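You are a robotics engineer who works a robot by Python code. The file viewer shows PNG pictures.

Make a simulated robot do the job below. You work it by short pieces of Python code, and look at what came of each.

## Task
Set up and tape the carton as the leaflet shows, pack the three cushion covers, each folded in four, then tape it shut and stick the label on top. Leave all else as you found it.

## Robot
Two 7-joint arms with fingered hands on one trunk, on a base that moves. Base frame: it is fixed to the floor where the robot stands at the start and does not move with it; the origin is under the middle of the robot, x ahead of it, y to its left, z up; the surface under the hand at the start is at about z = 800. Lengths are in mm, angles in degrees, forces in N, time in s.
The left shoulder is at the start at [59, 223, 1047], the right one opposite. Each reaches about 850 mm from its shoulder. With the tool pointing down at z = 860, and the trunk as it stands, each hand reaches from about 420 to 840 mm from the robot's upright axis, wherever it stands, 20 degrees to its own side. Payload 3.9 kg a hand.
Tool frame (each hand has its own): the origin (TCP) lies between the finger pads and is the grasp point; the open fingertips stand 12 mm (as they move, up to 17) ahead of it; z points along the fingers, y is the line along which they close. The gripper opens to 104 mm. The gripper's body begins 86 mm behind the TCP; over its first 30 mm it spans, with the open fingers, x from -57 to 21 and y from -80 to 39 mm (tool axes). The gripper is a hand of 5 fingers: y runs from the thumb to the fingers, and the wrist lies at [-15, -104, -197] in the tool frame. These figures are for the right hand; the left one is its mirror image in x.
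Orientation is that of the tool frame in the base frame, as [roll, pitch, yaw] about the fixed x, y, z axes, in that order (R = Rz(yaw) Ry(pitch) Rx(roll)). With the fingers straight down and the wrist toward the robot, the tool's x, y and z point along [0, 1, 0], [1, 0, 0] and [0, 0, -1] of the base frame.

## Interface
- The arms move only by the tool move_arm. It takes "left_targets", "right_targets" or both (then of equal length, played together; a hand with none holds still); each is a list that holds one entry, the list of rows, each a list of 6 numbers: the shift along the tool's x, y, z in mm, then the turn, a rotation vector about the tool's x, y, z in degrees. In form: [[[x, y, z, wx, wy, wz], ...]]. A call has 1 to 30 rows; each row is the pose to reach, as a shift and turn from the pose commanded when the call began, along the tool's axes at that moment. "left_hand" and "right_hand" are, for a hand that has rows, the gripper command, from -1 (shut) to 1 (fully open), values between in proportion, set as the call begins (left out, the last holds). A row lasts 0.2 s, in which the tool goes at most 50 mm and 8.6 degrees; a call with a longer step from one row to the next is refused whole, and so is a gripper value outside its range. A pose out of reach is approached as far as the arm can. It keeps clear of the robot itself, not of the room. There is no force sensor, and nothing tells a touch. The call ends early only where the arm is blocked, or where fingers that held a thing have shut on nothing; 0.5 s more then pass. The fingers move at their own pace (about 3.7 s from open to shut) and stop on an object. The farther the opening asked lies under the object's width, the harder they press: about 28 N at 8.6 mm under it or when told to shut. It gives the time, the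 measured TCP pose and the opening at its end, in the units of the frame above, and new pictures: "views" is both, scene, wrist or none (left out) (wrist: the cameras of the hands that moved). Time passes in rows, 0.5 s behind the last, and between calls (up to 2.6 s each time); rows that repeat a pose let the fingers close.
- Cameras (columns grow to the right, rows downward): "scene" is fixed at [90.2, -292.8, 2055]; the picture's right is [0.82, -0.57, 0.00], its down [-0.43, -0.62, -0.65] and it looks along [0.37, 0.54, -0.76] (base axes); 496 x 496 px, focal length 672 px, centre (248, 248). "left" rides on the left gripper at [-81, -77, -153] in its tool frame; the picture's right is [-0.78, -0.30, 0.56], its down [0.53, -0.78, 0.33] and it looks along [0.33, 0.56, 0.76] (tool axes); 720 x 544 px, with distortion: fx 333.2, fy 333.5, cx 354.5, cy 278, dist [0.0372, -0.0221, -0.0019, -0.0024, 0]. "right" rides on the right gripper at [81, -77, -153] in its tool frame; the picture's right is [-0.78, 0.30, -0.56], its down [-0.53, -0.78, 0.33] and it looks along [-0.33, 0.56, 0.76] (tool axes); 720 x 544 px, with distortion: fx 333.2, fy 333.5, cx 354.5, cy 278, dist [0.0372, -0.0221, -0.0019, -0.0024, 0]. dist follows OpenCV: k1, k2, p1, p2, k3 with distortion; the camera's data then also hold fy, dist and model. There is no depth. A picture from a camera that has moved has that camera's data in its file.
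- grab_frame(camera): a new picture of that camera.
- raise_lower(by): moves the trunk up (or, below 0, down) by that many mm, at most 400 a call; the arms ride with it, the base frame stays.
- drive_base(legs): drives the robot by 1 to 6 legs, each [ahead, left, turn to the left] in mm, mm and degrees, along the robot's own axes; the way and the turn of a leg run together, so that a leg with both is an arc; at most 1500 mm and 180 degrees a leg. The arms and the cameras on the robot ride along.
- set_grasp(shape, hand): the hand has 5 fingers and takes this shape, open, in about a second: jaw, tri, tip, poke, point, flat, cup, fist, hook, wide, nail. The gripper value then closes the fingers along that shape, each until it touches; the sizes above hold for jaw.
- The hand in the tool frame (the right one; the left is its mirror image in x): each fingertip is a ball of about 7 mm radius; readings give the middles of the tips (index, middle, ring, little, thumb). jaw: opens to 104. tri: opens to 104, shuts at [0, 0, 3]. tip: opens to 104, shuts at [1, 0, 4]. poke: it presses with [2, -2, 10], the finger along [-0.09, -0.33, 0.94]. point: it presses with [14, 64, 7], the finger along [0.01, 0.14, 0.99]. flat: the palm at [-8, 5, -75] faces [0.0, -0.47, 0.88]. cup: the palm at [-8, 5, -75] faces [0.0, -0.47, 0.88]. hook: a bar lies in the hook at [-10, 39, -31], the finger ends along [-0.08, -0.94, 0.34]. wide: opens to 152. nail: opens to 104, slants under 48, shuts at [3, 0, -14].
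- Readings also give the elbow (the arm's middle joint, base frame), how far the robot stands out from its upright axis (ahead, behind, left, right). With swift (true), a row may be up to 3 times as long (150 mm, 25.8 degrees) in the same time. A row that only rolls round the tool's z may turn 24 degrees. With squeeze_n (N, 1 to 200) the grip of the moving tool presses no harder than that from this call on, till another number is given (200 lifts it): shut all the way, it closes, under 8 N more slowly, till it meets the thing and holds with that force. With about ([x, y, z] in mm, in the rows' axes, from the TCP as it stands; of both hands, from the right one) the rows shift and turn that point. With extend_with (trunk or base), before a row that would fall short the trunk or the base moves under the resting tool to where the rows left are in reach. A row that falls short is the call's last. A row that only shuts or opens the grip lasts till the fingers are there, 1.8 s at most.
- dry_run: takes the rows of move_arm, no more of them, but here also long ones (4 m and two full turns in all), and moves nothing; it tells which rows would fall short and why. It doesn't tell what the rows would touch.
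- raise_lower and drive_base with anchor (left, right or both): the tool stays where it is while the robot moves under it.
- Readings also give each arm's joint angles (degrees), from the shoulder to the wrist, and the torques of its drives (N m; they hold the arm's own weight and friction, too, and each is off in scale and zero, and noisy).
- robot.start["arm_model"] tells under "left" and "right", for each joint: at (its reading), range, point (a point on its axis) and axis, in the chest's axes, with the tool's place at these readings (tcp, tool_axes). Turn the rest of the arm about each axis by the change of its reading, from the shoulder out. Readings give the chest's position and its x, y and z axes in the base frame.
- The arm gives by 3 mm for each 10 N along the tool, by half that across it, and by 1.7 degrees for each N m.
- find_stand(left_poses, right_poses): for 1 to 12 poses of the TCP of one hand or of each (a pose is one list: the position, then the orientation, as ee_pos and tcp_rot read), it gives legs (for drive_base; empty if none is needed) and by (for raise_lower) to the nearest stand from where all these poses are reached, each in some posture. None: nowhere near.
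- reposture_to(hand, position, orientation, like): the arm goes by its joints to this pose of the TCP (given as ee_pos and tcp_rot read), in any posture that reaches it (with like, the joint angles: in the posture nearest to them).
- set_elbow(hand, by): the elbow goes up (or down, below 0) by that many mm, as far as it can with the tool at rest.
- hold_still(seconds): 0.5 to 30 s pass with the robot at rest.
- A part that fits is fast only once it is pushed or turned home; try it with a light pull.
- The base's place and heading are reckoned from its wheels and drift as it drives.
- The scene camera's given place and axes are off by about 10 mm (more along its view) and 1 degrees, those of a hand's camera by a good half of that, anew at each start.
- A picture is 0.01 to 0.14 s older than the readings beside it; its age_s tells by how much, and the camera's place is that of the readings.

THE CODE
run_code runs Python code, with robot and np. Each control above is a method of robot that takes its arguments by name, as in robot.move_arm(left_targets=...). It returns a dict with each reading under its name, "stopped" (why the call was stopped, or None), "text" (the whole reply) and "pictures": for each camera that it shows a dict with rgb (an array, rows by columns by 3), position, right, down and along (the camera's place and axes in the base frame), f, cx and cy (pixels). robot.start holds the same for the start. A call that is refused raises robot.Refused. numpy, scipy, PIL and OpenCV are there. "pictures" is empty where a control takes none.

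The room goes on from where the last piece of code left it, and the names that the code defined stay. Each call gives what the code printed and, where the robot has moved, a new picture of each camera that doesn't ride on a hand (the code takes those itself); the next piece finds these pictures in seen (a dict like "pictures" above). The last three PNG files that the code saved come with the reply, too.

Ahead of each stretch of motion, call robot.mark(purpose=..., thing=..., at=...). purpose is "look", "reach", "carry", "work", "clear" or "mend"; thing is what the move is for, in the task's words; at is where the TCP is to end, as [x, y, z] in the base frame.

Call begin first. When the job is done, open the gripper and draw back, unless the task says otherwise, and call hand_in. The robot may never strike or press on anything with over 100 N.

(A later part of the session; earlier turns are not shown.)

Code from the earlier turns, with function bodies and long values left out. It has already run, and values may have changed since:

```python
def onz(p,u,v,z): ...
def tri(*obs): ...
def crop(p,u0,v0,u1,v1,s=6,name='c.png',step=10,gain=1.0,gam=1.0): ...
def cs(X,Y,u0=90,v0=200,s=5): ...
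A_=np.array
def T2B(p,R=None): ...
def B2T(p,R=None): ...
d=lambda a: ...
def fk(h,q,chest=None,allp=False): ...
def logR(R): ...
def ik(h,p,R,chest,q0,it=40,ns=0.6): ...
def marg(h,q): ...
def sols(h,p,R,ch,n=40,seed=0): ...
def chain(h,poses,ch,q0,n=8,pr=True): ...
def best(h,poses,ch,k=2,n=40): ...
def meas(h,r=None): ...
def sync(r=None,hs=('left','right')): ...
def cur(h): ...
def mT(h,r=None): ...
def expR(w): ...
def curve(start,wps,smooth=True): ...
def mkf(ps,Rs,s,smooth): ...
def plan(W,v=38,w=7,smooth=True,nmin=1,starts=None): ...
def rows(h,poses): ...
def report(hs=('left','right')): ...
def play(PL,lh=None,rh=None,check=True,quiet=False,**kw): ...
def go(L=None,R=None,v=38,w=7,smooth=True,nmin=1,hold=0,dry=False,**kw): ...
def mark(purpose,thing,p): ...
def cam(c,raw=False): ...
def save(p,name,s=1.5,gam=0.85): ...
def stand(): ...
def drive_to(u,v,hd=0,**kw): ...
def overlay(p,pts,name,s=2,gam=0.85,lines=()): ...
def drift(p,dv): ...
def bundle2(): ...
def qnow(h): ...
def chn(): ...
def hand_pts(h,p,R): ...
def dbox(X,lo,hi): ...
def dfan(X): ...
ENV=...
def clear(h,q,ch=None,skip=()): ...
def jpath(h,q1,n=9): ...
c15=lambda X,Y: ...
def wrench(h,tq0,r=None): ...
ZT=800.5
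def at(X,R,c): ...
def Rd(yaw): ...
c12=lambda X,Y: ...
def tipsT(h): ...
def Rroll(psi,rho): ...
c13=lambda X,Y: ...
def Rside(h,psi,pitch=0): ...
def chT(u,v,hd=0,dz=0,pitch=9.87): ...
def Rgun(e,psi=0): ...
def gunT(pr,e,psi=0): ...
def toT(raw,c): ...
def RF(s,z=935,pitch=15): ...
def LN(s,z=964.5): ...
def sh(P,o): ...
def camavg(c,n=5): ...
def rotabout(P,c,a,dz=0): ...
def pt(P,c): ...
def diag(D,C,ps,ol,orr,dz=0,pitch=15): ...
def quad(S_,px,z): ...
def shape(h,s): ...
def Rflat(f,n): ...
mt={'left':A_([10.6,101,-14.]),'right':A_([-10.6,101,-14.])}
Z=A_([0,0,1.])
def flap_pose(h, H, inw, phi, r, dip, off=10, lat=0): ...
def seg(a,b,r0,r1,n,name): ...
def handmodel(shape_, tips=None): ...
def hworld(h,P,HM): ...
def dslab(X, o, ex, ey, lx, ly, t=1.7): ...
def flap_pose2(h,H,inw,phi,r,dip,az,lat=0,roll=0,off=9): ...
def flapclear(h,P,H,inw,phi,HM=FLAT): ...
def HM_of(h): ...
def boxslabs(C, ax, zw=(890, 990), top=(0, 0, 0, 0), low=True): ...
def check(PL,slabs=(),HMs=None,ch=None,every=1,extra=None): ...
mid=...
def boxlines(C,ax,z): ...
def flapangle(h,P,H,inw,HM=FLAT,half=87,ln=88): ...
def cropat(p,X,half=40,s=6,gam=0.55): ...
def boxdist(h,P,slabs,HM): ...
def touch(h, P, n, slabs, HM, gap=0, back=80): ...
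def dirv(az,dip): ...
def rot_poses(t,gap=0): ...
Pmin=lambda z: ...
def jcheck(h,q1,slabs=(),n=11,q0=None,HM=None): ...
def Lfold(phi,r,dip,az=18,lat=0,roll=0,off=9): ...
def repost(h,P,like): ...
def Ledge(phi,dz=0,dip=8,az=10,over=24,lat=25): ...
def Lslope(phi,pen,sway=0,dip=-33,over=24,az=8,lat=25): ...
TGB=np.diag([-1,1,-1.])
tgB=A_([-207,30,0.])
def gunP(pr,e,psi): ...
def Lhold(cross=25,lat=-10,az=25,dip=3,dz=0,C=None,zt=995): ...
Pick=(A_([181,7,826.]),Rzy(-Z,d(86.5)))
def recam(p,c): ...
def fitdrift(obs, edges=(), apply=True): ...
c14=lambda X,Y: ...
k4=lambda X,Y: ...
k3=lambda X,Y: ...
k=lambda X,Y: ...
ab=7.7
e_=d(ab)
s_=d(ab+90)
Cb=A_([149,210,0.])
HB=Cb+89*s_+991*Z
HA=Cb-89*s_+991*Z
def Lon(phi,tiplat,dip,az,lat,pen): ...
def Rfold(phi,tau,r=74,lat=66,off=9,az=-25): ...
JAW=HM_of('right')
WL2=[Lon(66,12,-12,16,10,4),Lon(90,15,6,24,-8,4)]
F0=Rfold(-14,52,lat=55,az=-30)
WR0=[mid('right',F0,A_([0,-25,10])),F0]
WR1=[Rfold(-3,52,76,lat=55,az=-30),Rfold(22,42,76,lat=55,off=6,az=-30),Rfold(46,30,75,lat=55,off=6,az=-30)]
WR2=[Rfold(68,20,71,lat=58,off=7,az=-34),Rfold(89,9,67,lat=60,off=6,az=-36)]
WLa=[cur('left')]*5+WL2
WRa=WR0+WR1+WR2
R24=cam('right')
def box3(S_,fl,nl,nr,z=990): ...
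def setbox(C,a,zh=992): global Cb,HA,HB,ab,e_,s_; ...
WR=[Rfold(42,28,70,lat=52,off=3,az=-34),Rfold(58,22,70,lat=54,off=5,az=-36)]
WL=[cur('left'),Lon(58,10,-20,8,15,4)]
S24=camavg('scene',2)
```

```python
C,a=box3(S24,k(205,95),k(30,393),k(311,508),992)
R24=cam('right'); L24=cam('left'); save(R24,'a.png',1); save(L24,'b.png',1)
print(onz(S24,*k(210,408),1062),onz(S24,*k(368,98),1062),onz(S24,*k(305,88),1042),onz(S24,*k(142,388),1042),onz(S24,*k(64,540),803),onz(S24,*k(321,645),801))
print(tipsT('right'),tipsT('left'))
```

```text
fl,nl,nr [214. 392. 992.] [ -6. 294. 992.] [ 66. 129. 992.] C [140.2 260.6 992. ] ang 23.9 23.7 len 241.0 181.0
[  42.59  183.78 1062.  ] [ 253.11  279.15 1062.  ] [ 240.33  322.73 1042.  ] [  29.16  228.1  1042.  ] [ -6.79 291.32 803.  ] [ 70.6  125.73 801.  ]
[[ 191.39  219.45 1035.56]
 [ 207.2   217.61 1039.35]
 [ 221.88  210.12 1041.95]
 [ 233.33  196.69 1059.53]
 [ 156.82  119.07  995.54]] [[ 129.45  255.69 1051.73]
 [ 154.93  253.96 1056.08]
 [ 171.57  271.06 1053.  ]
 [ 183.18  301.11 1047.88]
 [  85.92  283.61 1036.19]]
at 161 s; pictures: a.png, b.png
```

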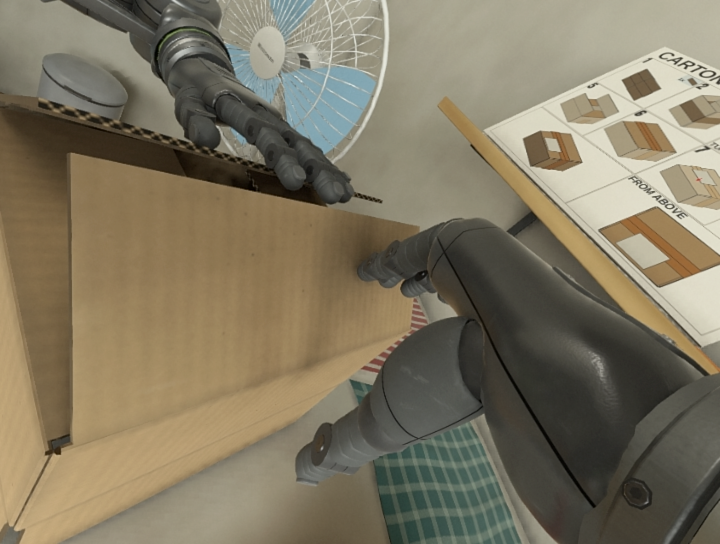

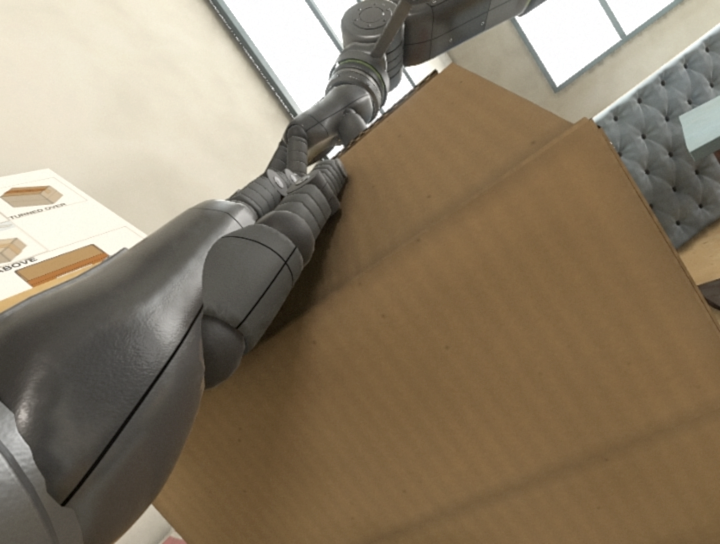

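```python
setbox([140,260.6],23.8,993)
def rel(X): X=A_(X)-Cb; return np.stack([X@e_,X@s_,X@Z],-1).round()
print(rel(tipsT('right')),rel(tipsT('left')))
PR=cur('right'); PLc=cur('left')
R1_=sh(PR,-108*e_+3*Z-2*s_); L1=sh(PLc,20*s_+14*e_-3*Z)
check(plan({'left':[L1],'right':[R1_]}))
go(L=L1,R=R1_,v=14)
R2_=sh(R1_,12*s_-13*Z)
go(R=R2_,v=7); report(['left'])
S24=camavg('scene',2); crop(S24,150,260,350,490,3,'c.png',gam=.8);
```

```text
[[  30.  -58. 1036.]
 [  44.  -66. 1039.]
 [  55.  -79. 1042.]
 [  60.  -96. 1060.]
 [ -42. -136.  996.]] [[ -12.   -0. 1052.]
 [  11.  -12. 1056.]
 [  33.   -3. 1053.]
 [  56.   20. 1048.]
 [ -40.   43. 1036.]]
left n 3 ikerr 0 marg 31 q [ 39.  43. -25.  69. 131. -65. -82.] {}
right n 3 ikerr 0 marg 45 q [ 84.  33. -82.  97.  92. -36. -10.] {}
hands 39 0
L p [128.7 324.9 960. ] dp [-2.2  2.9  3.4] dr [-0.6 -0.6 -0.3] w 0.0 q [ 40.  45. -29.  69. 135. -64. -84.] tq [11.6  7.1  4.2  2.2  0.1  0.3 -0.1]
R p [  77.6  123.3 1018.4] dp [-0.2 -1.6 -0.1] dr [-0.2 -0.1 -0.1] w 100.7 q [ 84.  34. -83.  97.  93. -35. -10.] tq [13.6 -0.1  9.1  0.6  0.3  1.3 -0.1]
R p [  73.8  133.7 1009.6] dp [ 0.8 -2.2  4.1] dr [ 0.5 -0.4 -0.2] w 101.2 q [ 84.  33. -84.  98.  90. -33.  -8.] tq [11.3 -0.6  5.2  1.9  0.2  0.3 -0.2]
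L p [128.8 325.2 959.4] dp [-2.1  3.2  2.8] dr [-0.7 -0.4 -0.4] w 96.0 q [ 40.  45. -29.  69. 136. -64. -84.] tq [12.5  6.6  4.5  3.   0.3  0.1 -0. ]
at 164 s; pictures: scene, c.png
```

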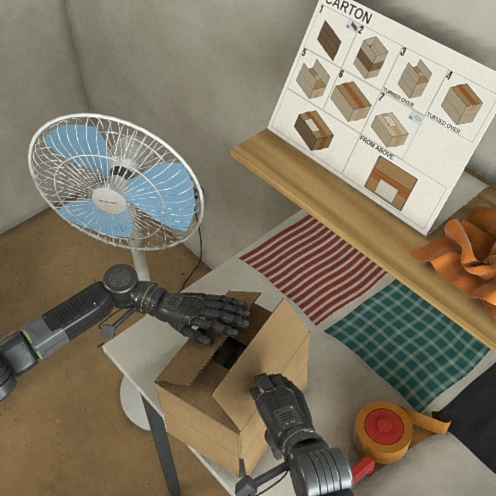

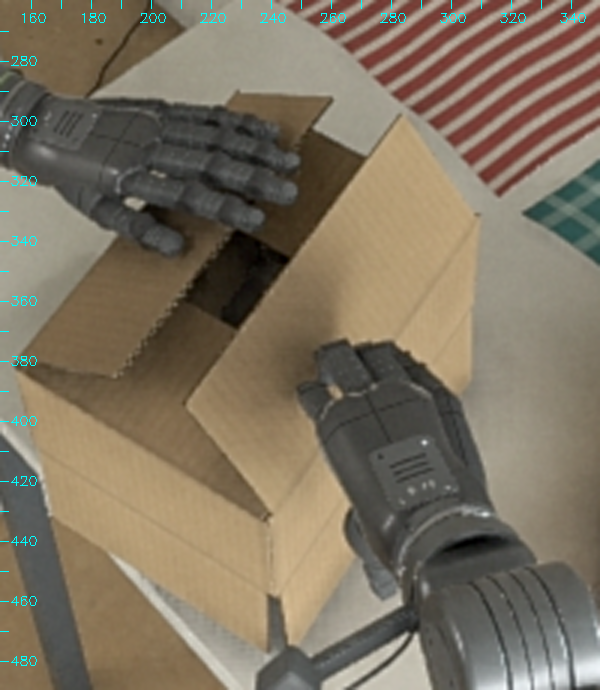

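```python
k=lambda X,Y:cs(X,Y,150,260,3)
C,a=box3(S24,k(237,92),k(17,376),k(271,517),992); print(onz(S24,*k(480,215),992))
setbox(C,a,993)
print(rel([onz(S24,*k(187,404),1066),onz(S24,*k(402,115),1066),onz(S24,*k(333,97),1045),onz(S24,*k(112,376),1045),onz(S24,*k(287,648),801),onz(S24,*k(268,652),803)]))
print(rel(tipsT('right')),rel(tipsT('left')))
```

```text
fl,nl,nr [216. 393. 992.] [-18. 321. 992.] [ 34. 151. 992.] C [125.1 272.3 992. ] ang 17.1 17.1 len 246.0 177.0
[264.9 215.6 992. ]
[[-119.  -35. 1066.]
 [ 111.  -41. 1066.]
 [ 116.   10. 1045.]
 [-117.   18. 1045.]
 [-118.  -90.  801.]
 [-127.  -81.  803.]]
[[ -63.  -76. 1024.]
 [ -47.  -81. 1029.]
 [ -35.  -92. 1032.]
 [ -28. -108. 1049.]
 [-124. -160.  986.]] [[  11.    3. 1047.]
 [  35.   -4. 1053.]
 [  55.    7. 1048.]
 [  76.   32. 1040.]
 [ -20.   43. 1033.]]
at 164 s; pictures: none, as the robot has not moved
```

```python
setbox([125,272],17.1,993)
WL=[Lon(72,13,-8,10,28,4),Lon(90,15,6,15,22,8)]
F1=Rfold(22,32,80,lat=-55,off=12,az=-36)
WR=[sh(cur('right'),-10*s_+14*Z),F1]
check(plan({'left':WL,'right':WR}))
mark('work','carton long flap',WL[-1][0])
go(L=WL,R=WR,v=10,w=4)
S24=camavg('scene',2); crop(S24,150,260,350,490,3,'c.png',gam=.8); R24=cam('right'); save(R24,'a.png',1); print(rel(tipsT('left')))
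```

```text
left n 5 ikerr 0 marg 32 q [ 41.  61. -36.  91. 111. -53. -53.] {}
right n 5 ikerr 0 marg 44 q [ 79.  34. -78. 100.  95. -28. -15.] {}
hands 92 0
L p [ 85.  365.8 945.4] dp [-0.8  3.8  3.1] dr [-0.8 -0.4 -0.1] w 96.0 q [ 44.  63. -41.  91. 116. -51. -55.] tq [9.9 8.8 5.7 1.9 0.2 0.1 0. ]
R p [  66.   142.6 1043.3] dp [ 0.2 -0.6 -0.1] dr [ 0.1  0.3 -0. ] w 103.8 q [ 80.  35. -80. 100.  97. -27. -16.] tq [13.9 -0.2  8.6  1.1  0.2  1.4 -0. ]
[[  -3.   22. 1004.]
 [  23.   17. 1005.]
 [  41.   32. 1006.]
 [  57.   62. 1008.]
 [ -42.   59. 1010.]]
at 166 s; pictures: scene, c.png, a.png
```

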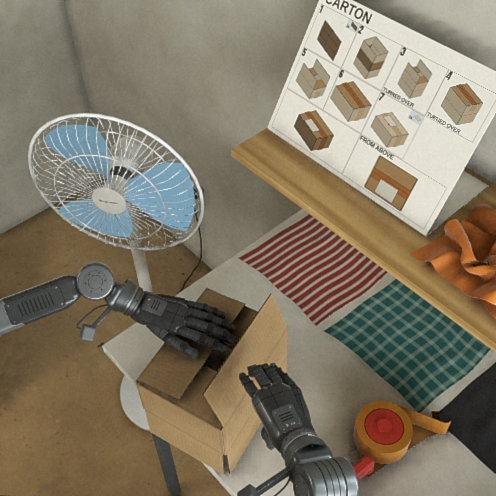

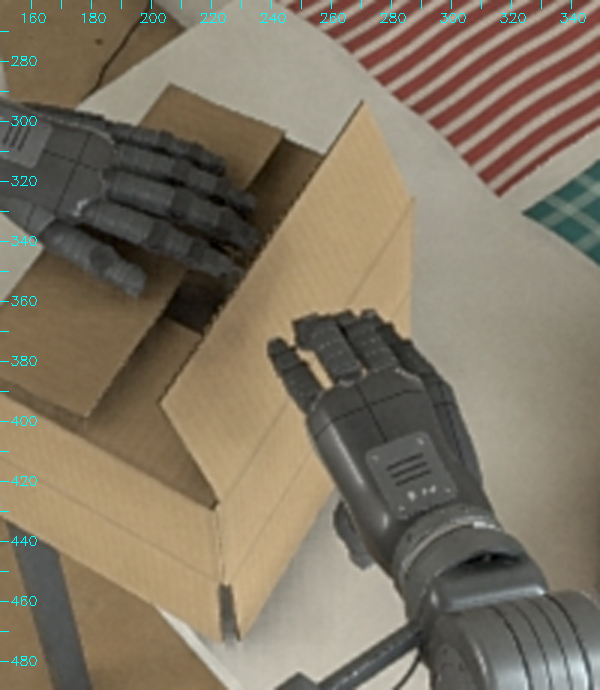

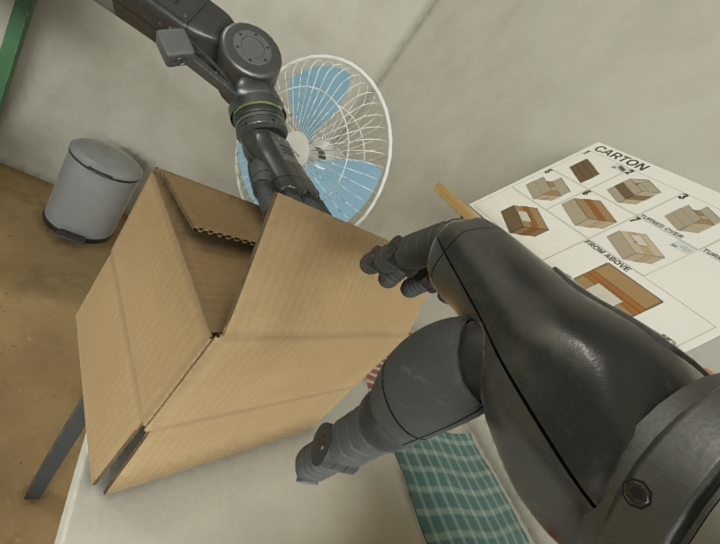

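```python
crop(S24,110,260,330,490,4,'c.png',gam=.8)
k=lambda X,Y:cs(X,Y,150,260,3)
C,a=box3(S24,k(170,84),(136.5,382),k(216,506),992); print(onz(S24,*k(413,200),992))
setbox(C,a,993)
print(tri((S24,*k(216,506)),(R24,215,336)),tri((S24,136.5,382),(R24,156,168)),rel(tri((S24,*k(88,416)),(R24,192,229))[0]),rel(tri((S24,*k(238,640)),(R24,105,492))[0]))
print(rel(tipsT('left')),rel(tipsT('right')))
```

```text
fl,nl,nr [188. 429. 992.] [-40. 348. 992.] [ 15. 177. 992.] C [101.7 303.  992. ] ang 19.5 17.8 len 241.0 179.0
[241.94 252.25 992.  ]
(array([ 14. , 178.3, 991. ]), [1.6, 1.6]) (array([-41.6, 344.6, 997.7]), [0.8, 0.8]) [-116.    2. 1002.] [-129.  -98.  825.]
[[   9.  -15. 1004.]
 [  36.  -21. 1005.]
 [  54.   -6. 1006.]
 [  71.   22. 1008.]
 [ -28.   23. 1010.]] [[ -60.  -96. 1072.]
 [ -46. -106. 1072.]
 [ -35. -117. 1074.]
 [ -29. -136. 1090.]
 [-118. -178. 1011.]]
at 166 s; pictures: c.png
```

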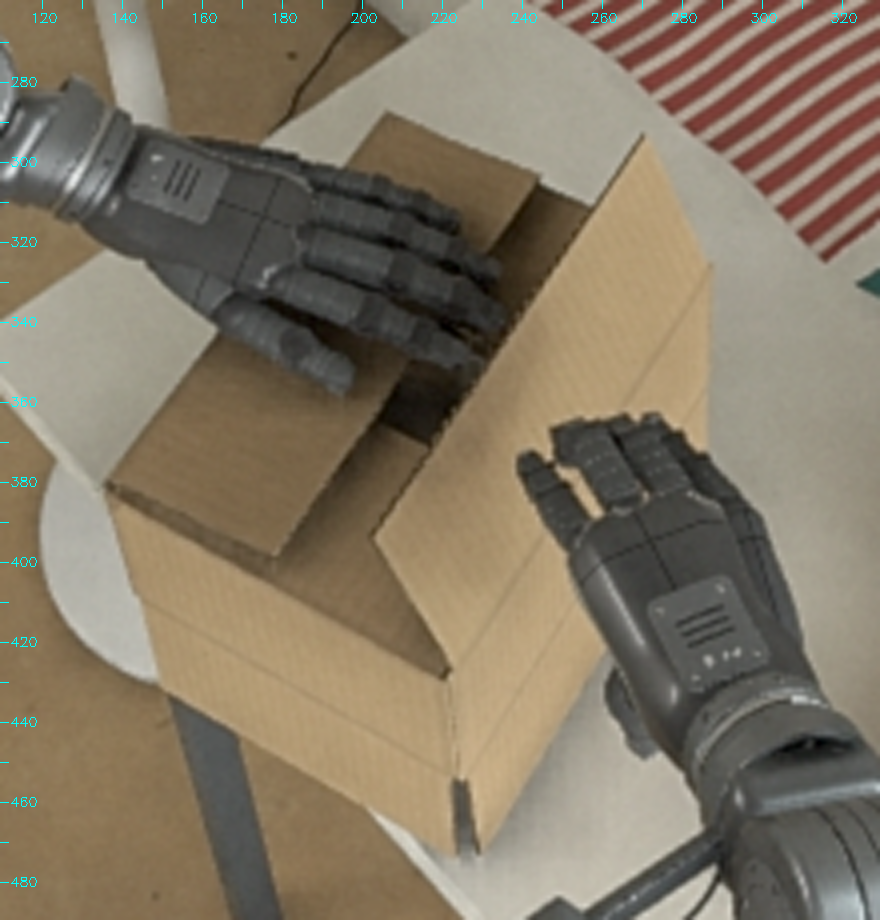

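```python
mvv=A_([50,-52,0.])
PLn=sh(rotabout(cur('left'),Cb,-8,-2),mvv); PRn=sh(rotabout(cur('right'),Cb,-8),mvv)
check(plan({'left':[PLn],'right':[PRn]}))
mark('mend','carton',PLn[0])
go(L=PLn,R=PRn,v=10,w=3)
S24=camavg('scene',2); crop(S24,150,260,350,490,3,'c.png',gam=.8);
```

```text
left n 3 ikerr 0 marg 52 q [ 55.  46. -45.  73. 110. -62. -60.] {}
right n 3 ikerr 0 marg 43 q [ 81.  40. -81. 101.  90. -25.  -8.] {}
hands 112 0
L p [141.7 314.2 943.6] dp [-2.4  2.6  3.3] dr [-0.8 -0.2 -0. ] w 0.0 q [ 56.  48. -46.  74. 112. -61. -60.] tq [12.3  4.2  5.2  2.3  0.4  0.3 -0. ]
R p [  94.    96.8 1043.2] dp [-0.  -1.  -0.2] dr [-0.1  0.   0.1] w 103.8 q [ 81.  40. -80. 101.  90. -26.  -9.] tq [13.4  0.4  8.9  1.4  0.2  1.5 -0. ]
at 169 s; pictures: scene, c.png
```

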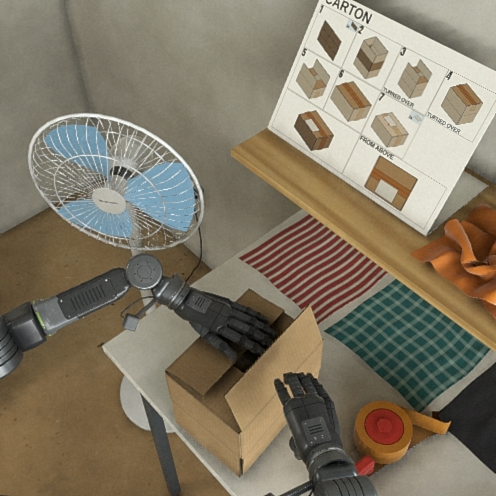

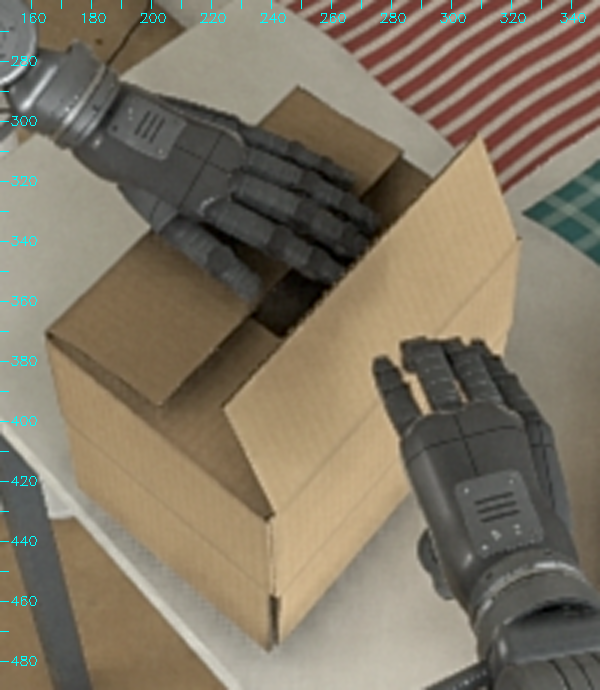

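```python
C,a=box3(S24,k(297,87),k(47,335),k(271,517),992); print(onz(S24,*k(520,240),992))
setbox(C,a,993)
print(rel([onz(S24,*k(223,408),1076),onz(S24,*k(480,134),1076)]),rel(tipsT('left')))
WR=[Rfold(14,34,80,lat=-20,off=10,az=-32),Rfold(30,32,80,lat=-20,off=5,az=-32),Rfold(46,28,79,lat=-22,off=4,az=-32)]
print([flapangle('right',P,HA,s_,JAW,117) for P in WR])
PLn=sh(cur('left'),-3*Z)
mark('work','carton long flap',WR[-1][0])
go(L=[PLn]*3,R=WR,v=9,w=3)
S24=camavg('scene',2); crop(S24,150,260,350,490,3,'c.png',gam=.8);
```

```text
fl,nl,nr [248. 369. 992.] [ 12. 331. 992.] [ 34. 151. 992.] C [141.1 260.4 992. ] ang 9.2 7.0 len 240.0 181.0
[269.87 185.66 992.  ]
[[-121.  -58. 1076.]
 [ 113.  -60. 1076.]] [[  18.  -27. 1003.]
 [  43.  -31. 1003.]
 [  61.  -15. 1004.]
 [  77.   13. 1006.]
 [ -22.   10. 1009.]]
[(19, 83, 'fing'), (38, 85, 'fing'), (53, 86, 'fing')]
L p [142.2 315.  940.2] dp [-1.9  3.3  2.9] dr [-0.8 -0.2  0.2] w 0.0 q [ 55.  48. -46.  74. 112. -61. -61.] tq [13.   3.9  5.5  2.5  0.5  0.2 -0.1]
R p [  94.6  175.6 1027.4] dp [ 0.6 -1.5  1.3] dr [ 0.3 -0.  -0. ] w 104.0 q [ 84.  27. -84.  93.  88. -27.  -5.] tq [12.9 -1.8  7.8  1.2  0.2  1.  -0.2]
at 171 s; pictures: scene, c.png
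```

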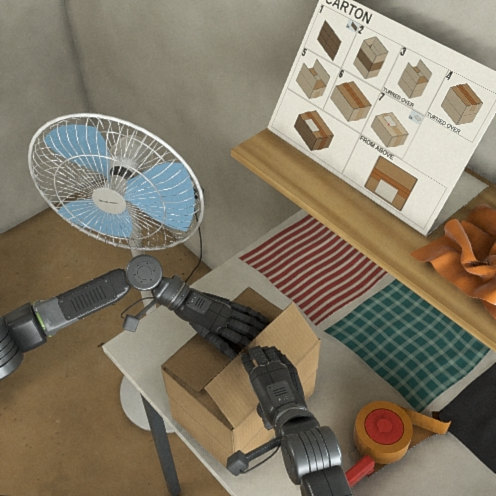

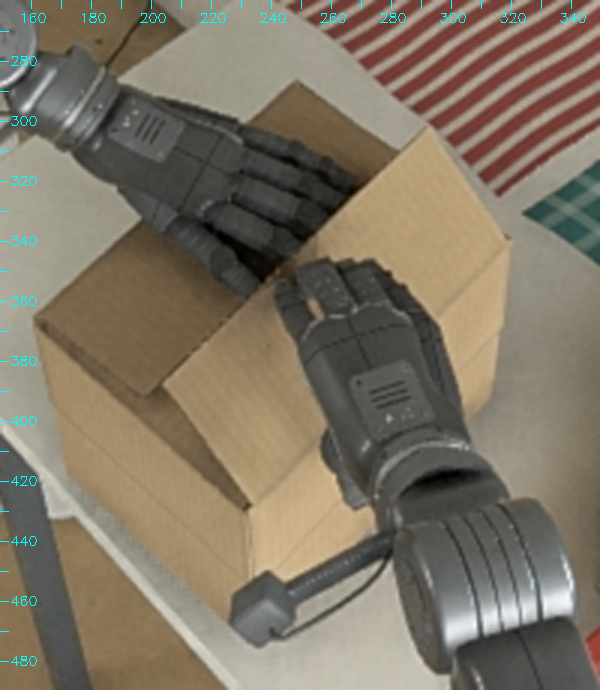

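```python
C,a=box3(S24,k(298,81),k(35,320),k(248,508),992); fr=onz(S24,*k(510,238),992); print(fr)
setbox(C,a-0.6,993); print(rel(tipsT('left')),rel(tipsT('right')))
R1_=Rfold(60,22,74,lat=-32,off=6,az=-34)
print(flapangle('right',R1_,HA,s_,JAW,117))
go(R=R1_,v=9,w=3)
tl=rel(tipsT('left')); sft=12-tl[1,1]
go(L=sh(cur('left'),sft*s_+3*Z),v=12); report(['right'])
S24=camavg('scene',2); crop(S24,150,260,350,490,3,'c.png',gam=.8);
```

```text
fl,nl,nr [252. 373. 992.] [ 13. 344. 992.] [ 28. 164. 992.] C [140.  268.5 992. ] ang 6.7 4.8 len 241.0 181.0
[266.37 190.89 992.  ]
[[  20.  -33. 1000.]
 [  46.  -36. 1000.]
 [  63.  -20. 1000.]
 [  77.   10. 1003.]
 [ -22.    1. 1005.]] [[ -34.  -38. 1053.]
 [ -19.  -46. 1052.]
 [  -6.  -56. 1055.]
 [   3.  -72. 1071.]
 [ -80. -133.  998.]]
(65, 83, 'fing')
R p [  76.2  191.8 1018.5] dp [ 1.  -1.1  2.2] dr [ 0.5 -0.3 -0.4] w 103.3 q [ 88.  24. -88.  97.  68. -32.  21.] tq [12.3 -2.   6.1  1.   0.3  0.8 -0.1]
L p [136.9 362.7 943.2] dp [-1.9  2.4  2.9] dr [-0.5 -0.3 -0.1] w 0.0 q [ 54.  50. -43.  70. 115. -66. -66.] tq [12.4  6.4  5.4  2.   0.3  0.1  0. ]
R p [  74.8  192.6 1017.7] dp [-0.4 -0.3  1.4] dr [ 0.4 -0.2 -0.1] w 102.3 q [ 88.  24. -88.  97.  69. -32.  20.] tq [13.1 -0.8  7.4  0.8  0.1  0.9 -0.1]
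at 174 s; pictures: scene, c.png
```

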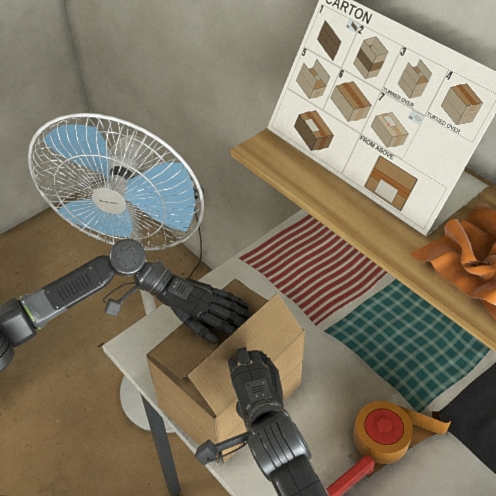

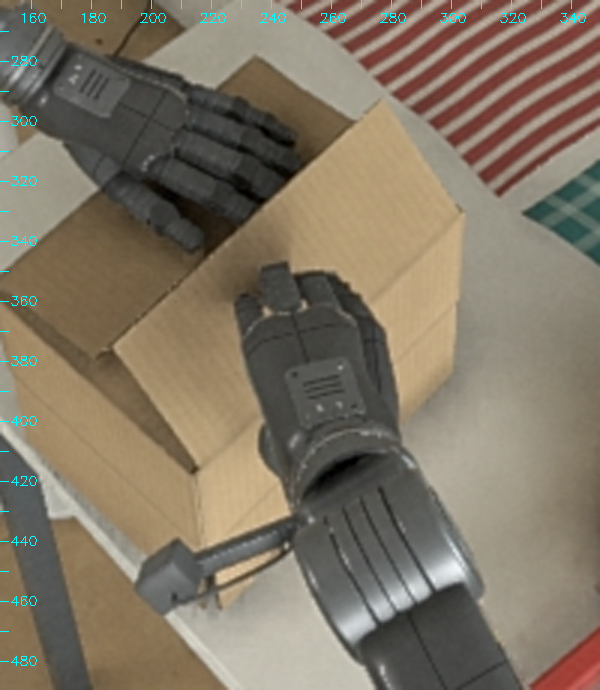

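```python
import inspect
S25=camavg('scene',6); L25=camavg('left',3); R25=camavg('right',3)
crop(S25,120,250,340,450,4,'s.png',gam=0.8)
save(L25,'l.png'); save(R25,'r.png')
report()
print(tipsT('left').round(), tipsT('right').round())
```

```text
L p [136.9 362.7 943.2] dp [-1.9  2.4  2.9] dr [-0.5 -0.3 -0.1] w 0.0 q [ 54.  50. -43.  70. 115. -66. -66.] tq [12.4  6.4  5.4  2.   0.3  0.1  0. ]
R p [  74.8  192.6 1017.7] dp [-0.4 -0.3  1.4] dr [ 0.4 -0.2 -0.1] w 102.3 q [ 88.  24. -88.  97.  69. -32.  20.] tq [13.1 -0.8  7.4  0.8  0.1  0.9 -0.1]
[[ 158.  285. 1003.]
 [ 184.  284. 1003.]
 [ 199.  302. 1004.]
 [ 209.  335. 1005.]
 [ 113.  315. 1008.]] [[  93.  244. 1036.]
 [ 111.  236. 1038.]
 [ 124.  228. 1040.]
 [ 134.  213. 1057.]
 [  49.  144.  994.]]
at 174 s; pictures: s.png, l.png, r.png
```

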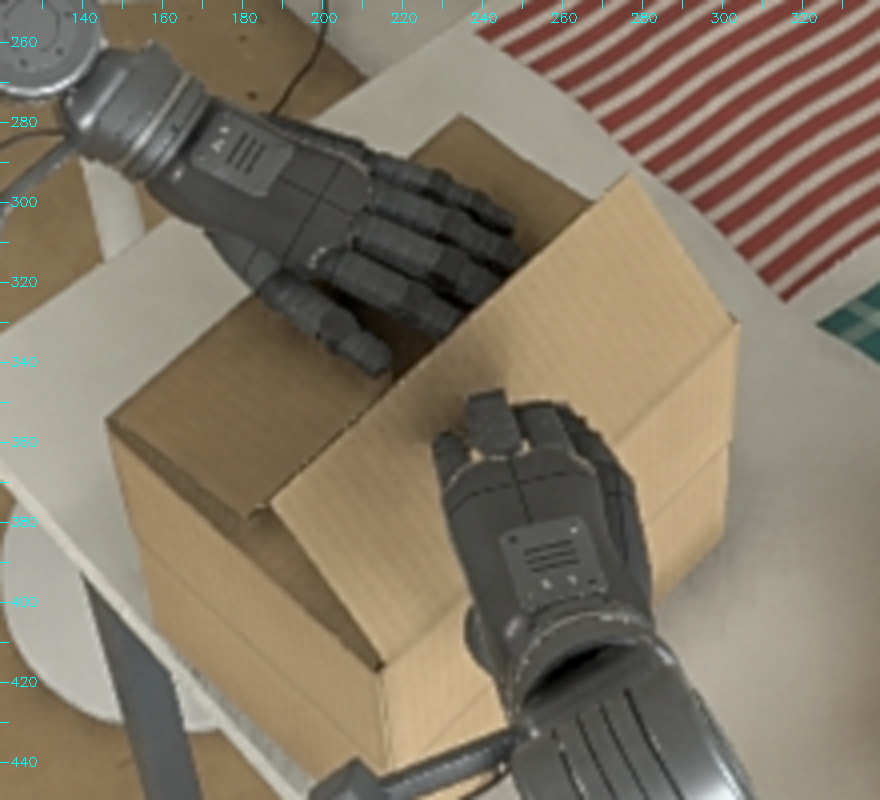

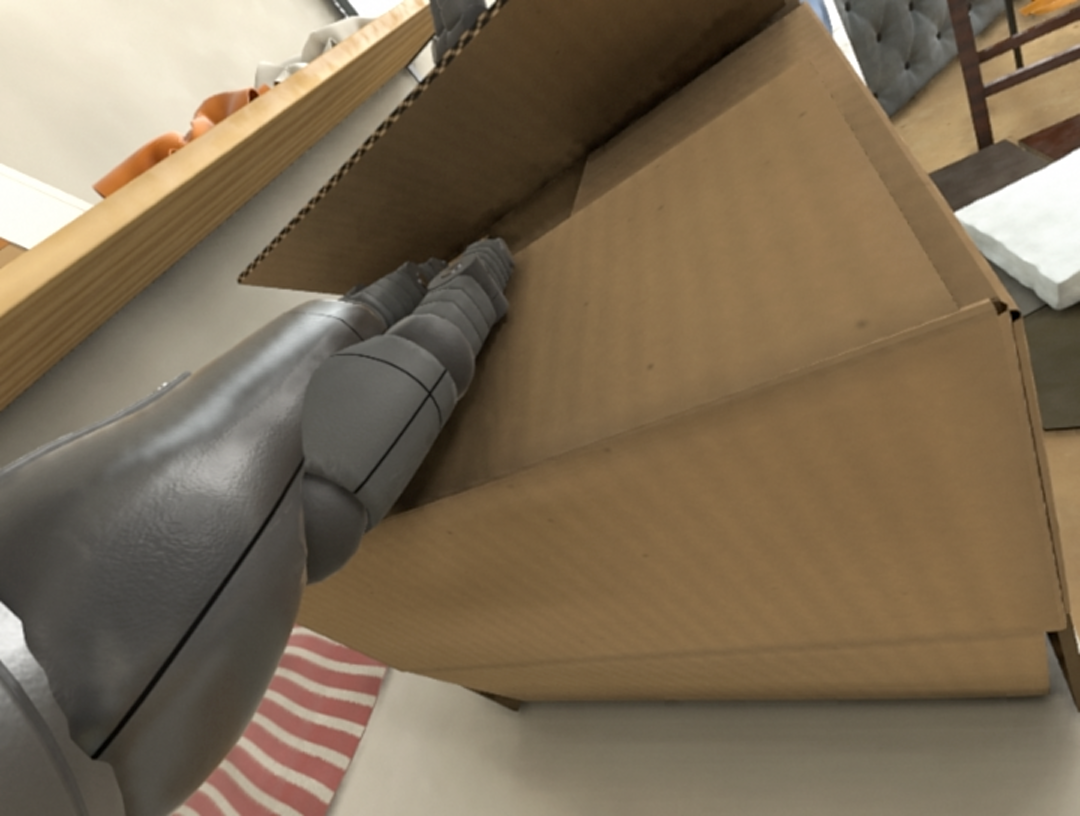

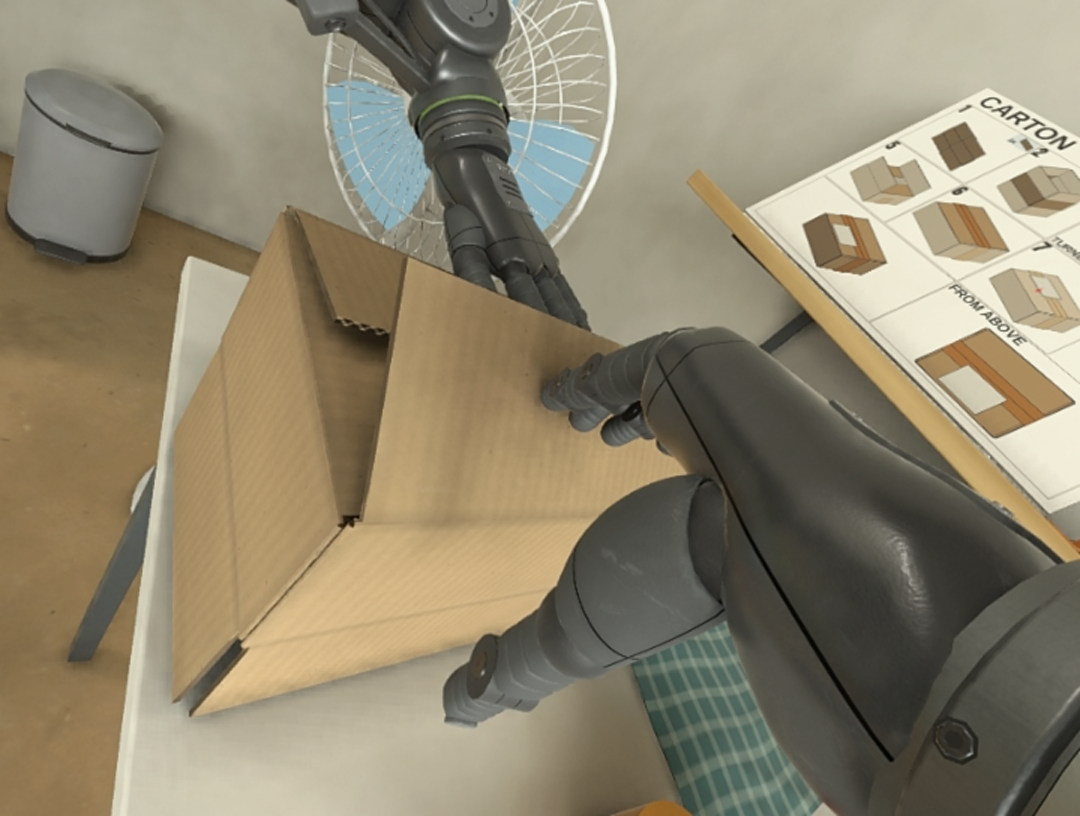

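```python
c4=lambda X,Y:cs(X,Y,120,250,4)
Q=quad(S25,[c4(463,116),c4(107,421),c4(380,668),c4(738,321)],992)
print(tri((S25,*c4(107,421)),(R25,288/1.5,208/1.5),(L25,1003/1.5,305/1.5)))
print(tri((S25,*c4(380,668)),(R25,350/1.5,520/1.5),(L25,803/1.5,6/1.5)))
print('A near tip',tri((S25,*c4(272,500)),(R25,407/1.5,258/1.5)))
print('A far tip',tri((S25,*c4(631,172)),(L25,240/1.5,281/1.5)))
print('B near tip',tri((S25,*c4(250,517)),(R25,388/1.5,334/1.5)))
print('lower nr',onz(R25,193/1.5,715/1.5,ZT),onz(R25,173/1.5,703/1.5,ZT))
print('lower left',onz(L25,1048/1.5,695/1.5,ZT),onz(L25,520/1.5,706/1.5,ZT))
print(stand(), ENV.keys())
```

```text
corners [[246.0, 406.0], [7.0, 382.0], [20.0, 202.0], [260.0, 225.0]] c [133. 304.] sides [240. 181. 240. 182.] dirs [-174.3  -85.8    5.4   94.4] angles [88.6 91.5 88.7 91.1]
(array([  5.6, 383.1, 992.4]), [1.7, 0.8, 1.1])
(array([ 19.6, 204.3, 988.8]), [1.9, 0.9, 1.7])
A near tip (array([  16.4,  264.9, 1056.5]), [1.6, 1.6])
A far tip (array([ 249.6,  288.6, 1055.2]), [0.1, 0.1])
B near tip (array([  25.1,  282.4, 1014.6]), [7.9, 7.9])
lower nr [ 23.3 200.5 800.5] [ 14.09 207.73 800.5 ]
lower left [ 11.59 372.76 800.5 ] [248.35 400.15 800.5 ]
(array([-424.6,   90.9]), np.float64(-0.3)) dict_keys(['table', 'shelf', 'fan', 'leg', 'gun', 'disp'])
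at 174 s; pictures: none, as the robot has not moved
```

```python
setbox([133,304],5.5)
def carry(P,C1,a1):
    Pn=rotabout(P,Cb,a1-ab); return sh(Pn,A_([C1[0],C1[1],0])-Cb)
C1=A_([148,212.]); a1=7
L1=carry(cur('left'),C1,a1); R1=carry(cur('right'),C1,a1)
PL=plan({'left':[L1],'right':[R1]},v=16)
check(PL)
print(rel(tipsT('left')),rel(tipsT('right')))
print(tgB,TGB,Pick)
```

```text
left n 7 ikerr 0 marg 50 q [ 56.  43. -46.  76. 105. -58. -53.] {}
right n 7 ikerr 0 marg 46 q [ 86.  36. -86.  97.  90. -33.  -5.] {}
hands 59 2
[[  23.  -21. 1003.]
 [  49.  -24. 1003.]
 [  66.   -8. 1004.]
 [  79.   24. 1005.]
 [ -19.   13. 1008.]] [[ -46.  -56. 1036.]
 [ -29.  -66. 1038.]
 [ -16.  -75. 1040.]
 [  -7.  -91. 1057.]
 [ -99. -151.  994.]]
[-207.   30.    0.] [[-1.  0.  0.]
 [ 0.  1.  0.]
 [ 0.  0. -1.]] (array([181.,   7., 826.]), array([[-1.  ,  0.06, -0.  ],
       [ 0.06,  1.  , -0.  ],
       [ 0.  ,  0.  , -1.  ]]))
at 174 s; pictures: none, as the robot has not moved
```

```python
C1=A_([145,212.]); a1=7
L1=carry(cur('left'),C1,a1); R1=carry(cur('right'),C1,a1)
mark('mend','carton, back to its working place',L1[0])
go(L=L1,R=R1,v=16)
S26=camavg('scene',5)
crop(S26,150,260,370,460,4,'s.png',gam=0.8)
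```

```text
L p [147.3 270.9 944. ] dp [-2.   2.5  3.7] dr [-0.8 -0.3 -0.4] w 0.0 q [ 57.  45. -48.  78. 108. -56. -54.] tq [12.8  4.2  5.5  2.8  0.5  0.2 -0. ]
R p [  90.1   98.4 1016.7] dp [-0.  -1.   0.4] dr [ 0.  -0.  -0.2] w 102.3 q [ 87.  37. -87.  99.  90. -32.  -4.] tq [13.  -0.2  8.7  0.2  0.2  1.3 -0.1]
at 176 s; pictures: scene, s.png
```

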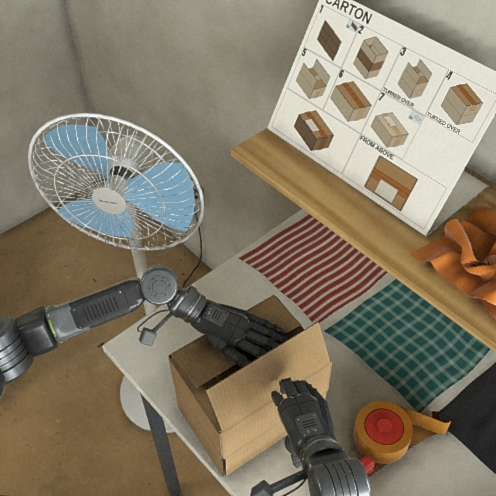

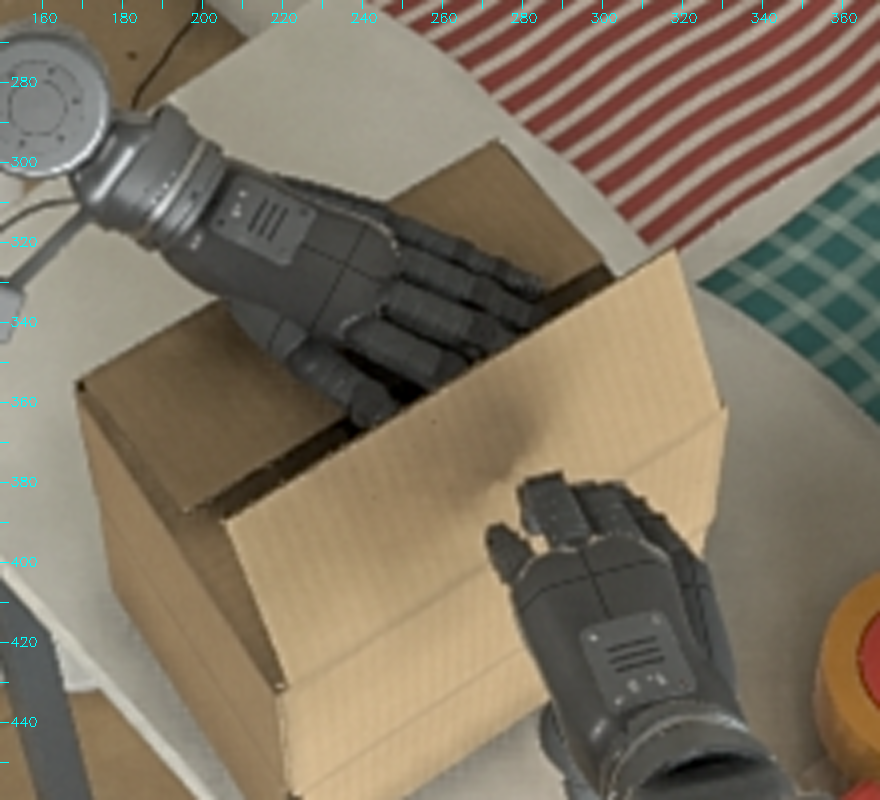

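```python
c4=lambda X,Y:cs(X,Y,150,260,4)
Q=quad(S26,[c4(497,141),c4(77,386),c4(283,689),c4(726,405)],992)
L26=camavg('left',3); R26=camavg('right',3); save(L26,'l.png'); save(R26,'r.png')
print(onz(S26,*c4(227,519),1062),onz(S26,*c4(675,248),1062))
```

```text
corners [[274.0, 324.0], [36.0, 352.0], [9.0, 174.0], [248.0, 144.0]] c [142. 248.] sides [240. 180. 240. 182.] dirs [173.2 -98.5  -7.2  81.5] angles [88.3 91.7 88.7 91.2]
[  21.79  218.5  1062.  ] [ 254.77  188.23 1062.  ]
at 176 s; pictures: l.png, r.png
```

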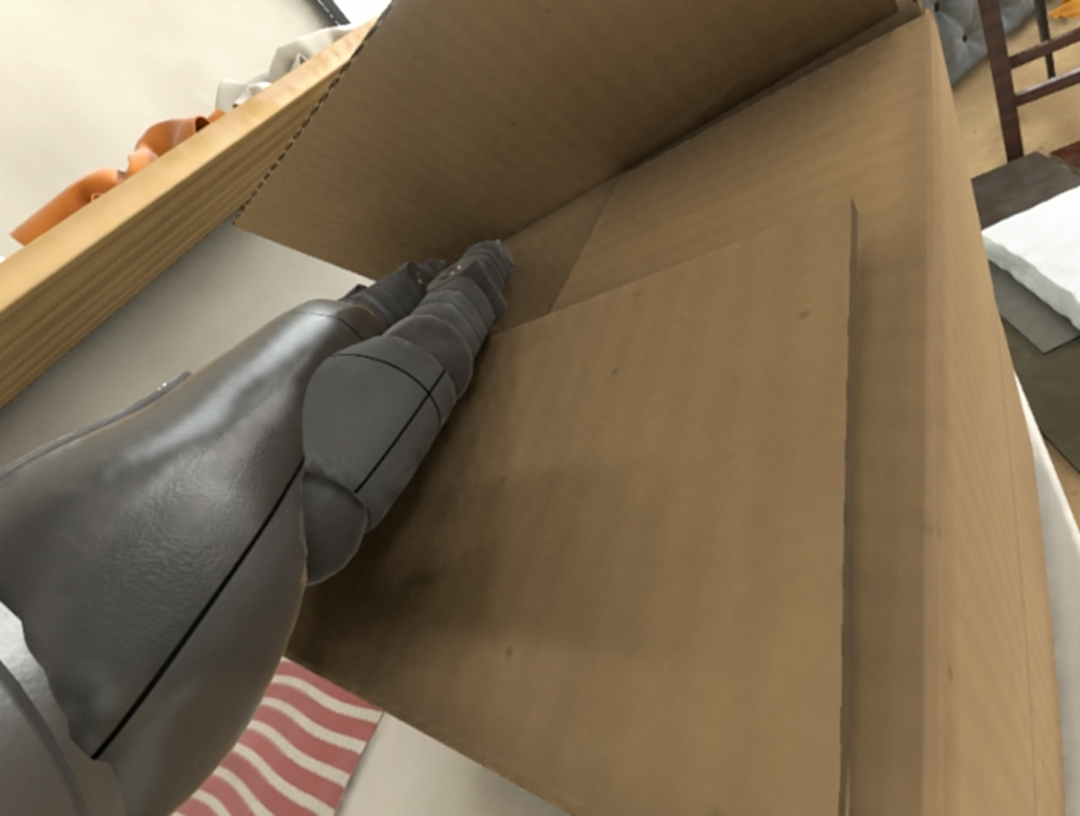

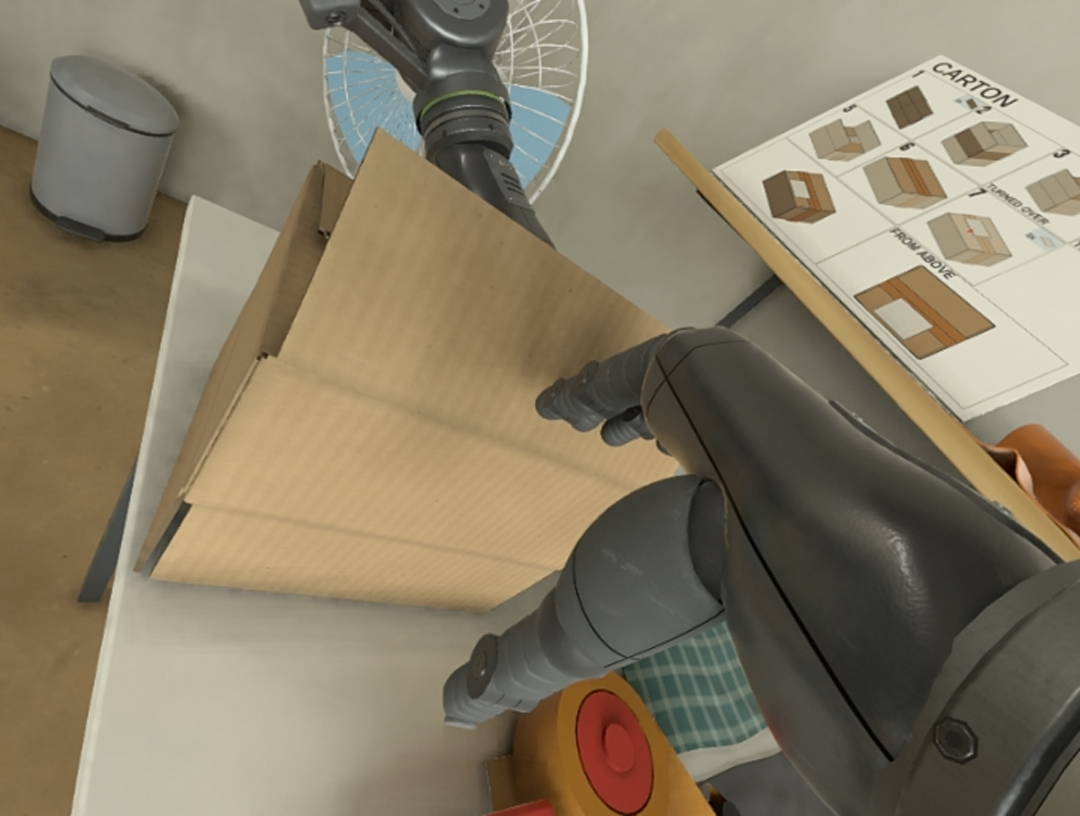

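```python
def tapeposes(C,a,zt=996,es=(94,92,62,50,28,58)):
    e=d(a); C=A_([C[0],C[1],0.])
    pr=[C+132*e+(zt-45)*Z,C+132*e+zt*Z,C+120*e+(zt+12)*Z,C-120*e+(zt+12)*Z,C-132*e+(zt-45)*Z,C-132*e+(zt-45)*Z]
    return [gunP(p,e_i,a) for p,e_i in zip(pr,es)]
def feas(h,poses,ch,q0):
    q=A_(q0,float); w=0; m=99
    for i,P in enumerate(poses):
        q,e=ik(h,*T2B(*P),ch,q,60); w=max(w,e); m=min(m,marg(h,q))
    return round(w),round(m)
ch=chn()
for C,a in (((145,212),7),((142,248),-7),((142,248),0),((142,248),7),((145,212),-7),((145,212),20),((150,230),20),((160,230),35),((145,170),7)):
    TP=tapeposes(C,a); print(C,a,feas('right',TP,ch,qnow('right')))
print(); best('right',[T2B(*P) for P in tapeposes((145,212),7)],ch,k=2,n=25);
```

```text
(145, 212) 7 (226, 0)
(142, 248) -7 (0, 17)
(142, 248) 0 (224, 0)
(142, 248) 7 (225, 0)
(145, 212) -7 (0, 15)
(145, 212) 20 (106, 9)
(150, 230) 20 (120, 7)
(160, 230) 35 (174, 0)
(145, 170) 7 (226, 0)
at 176 s; pictures: none, as the robot has not moved
```

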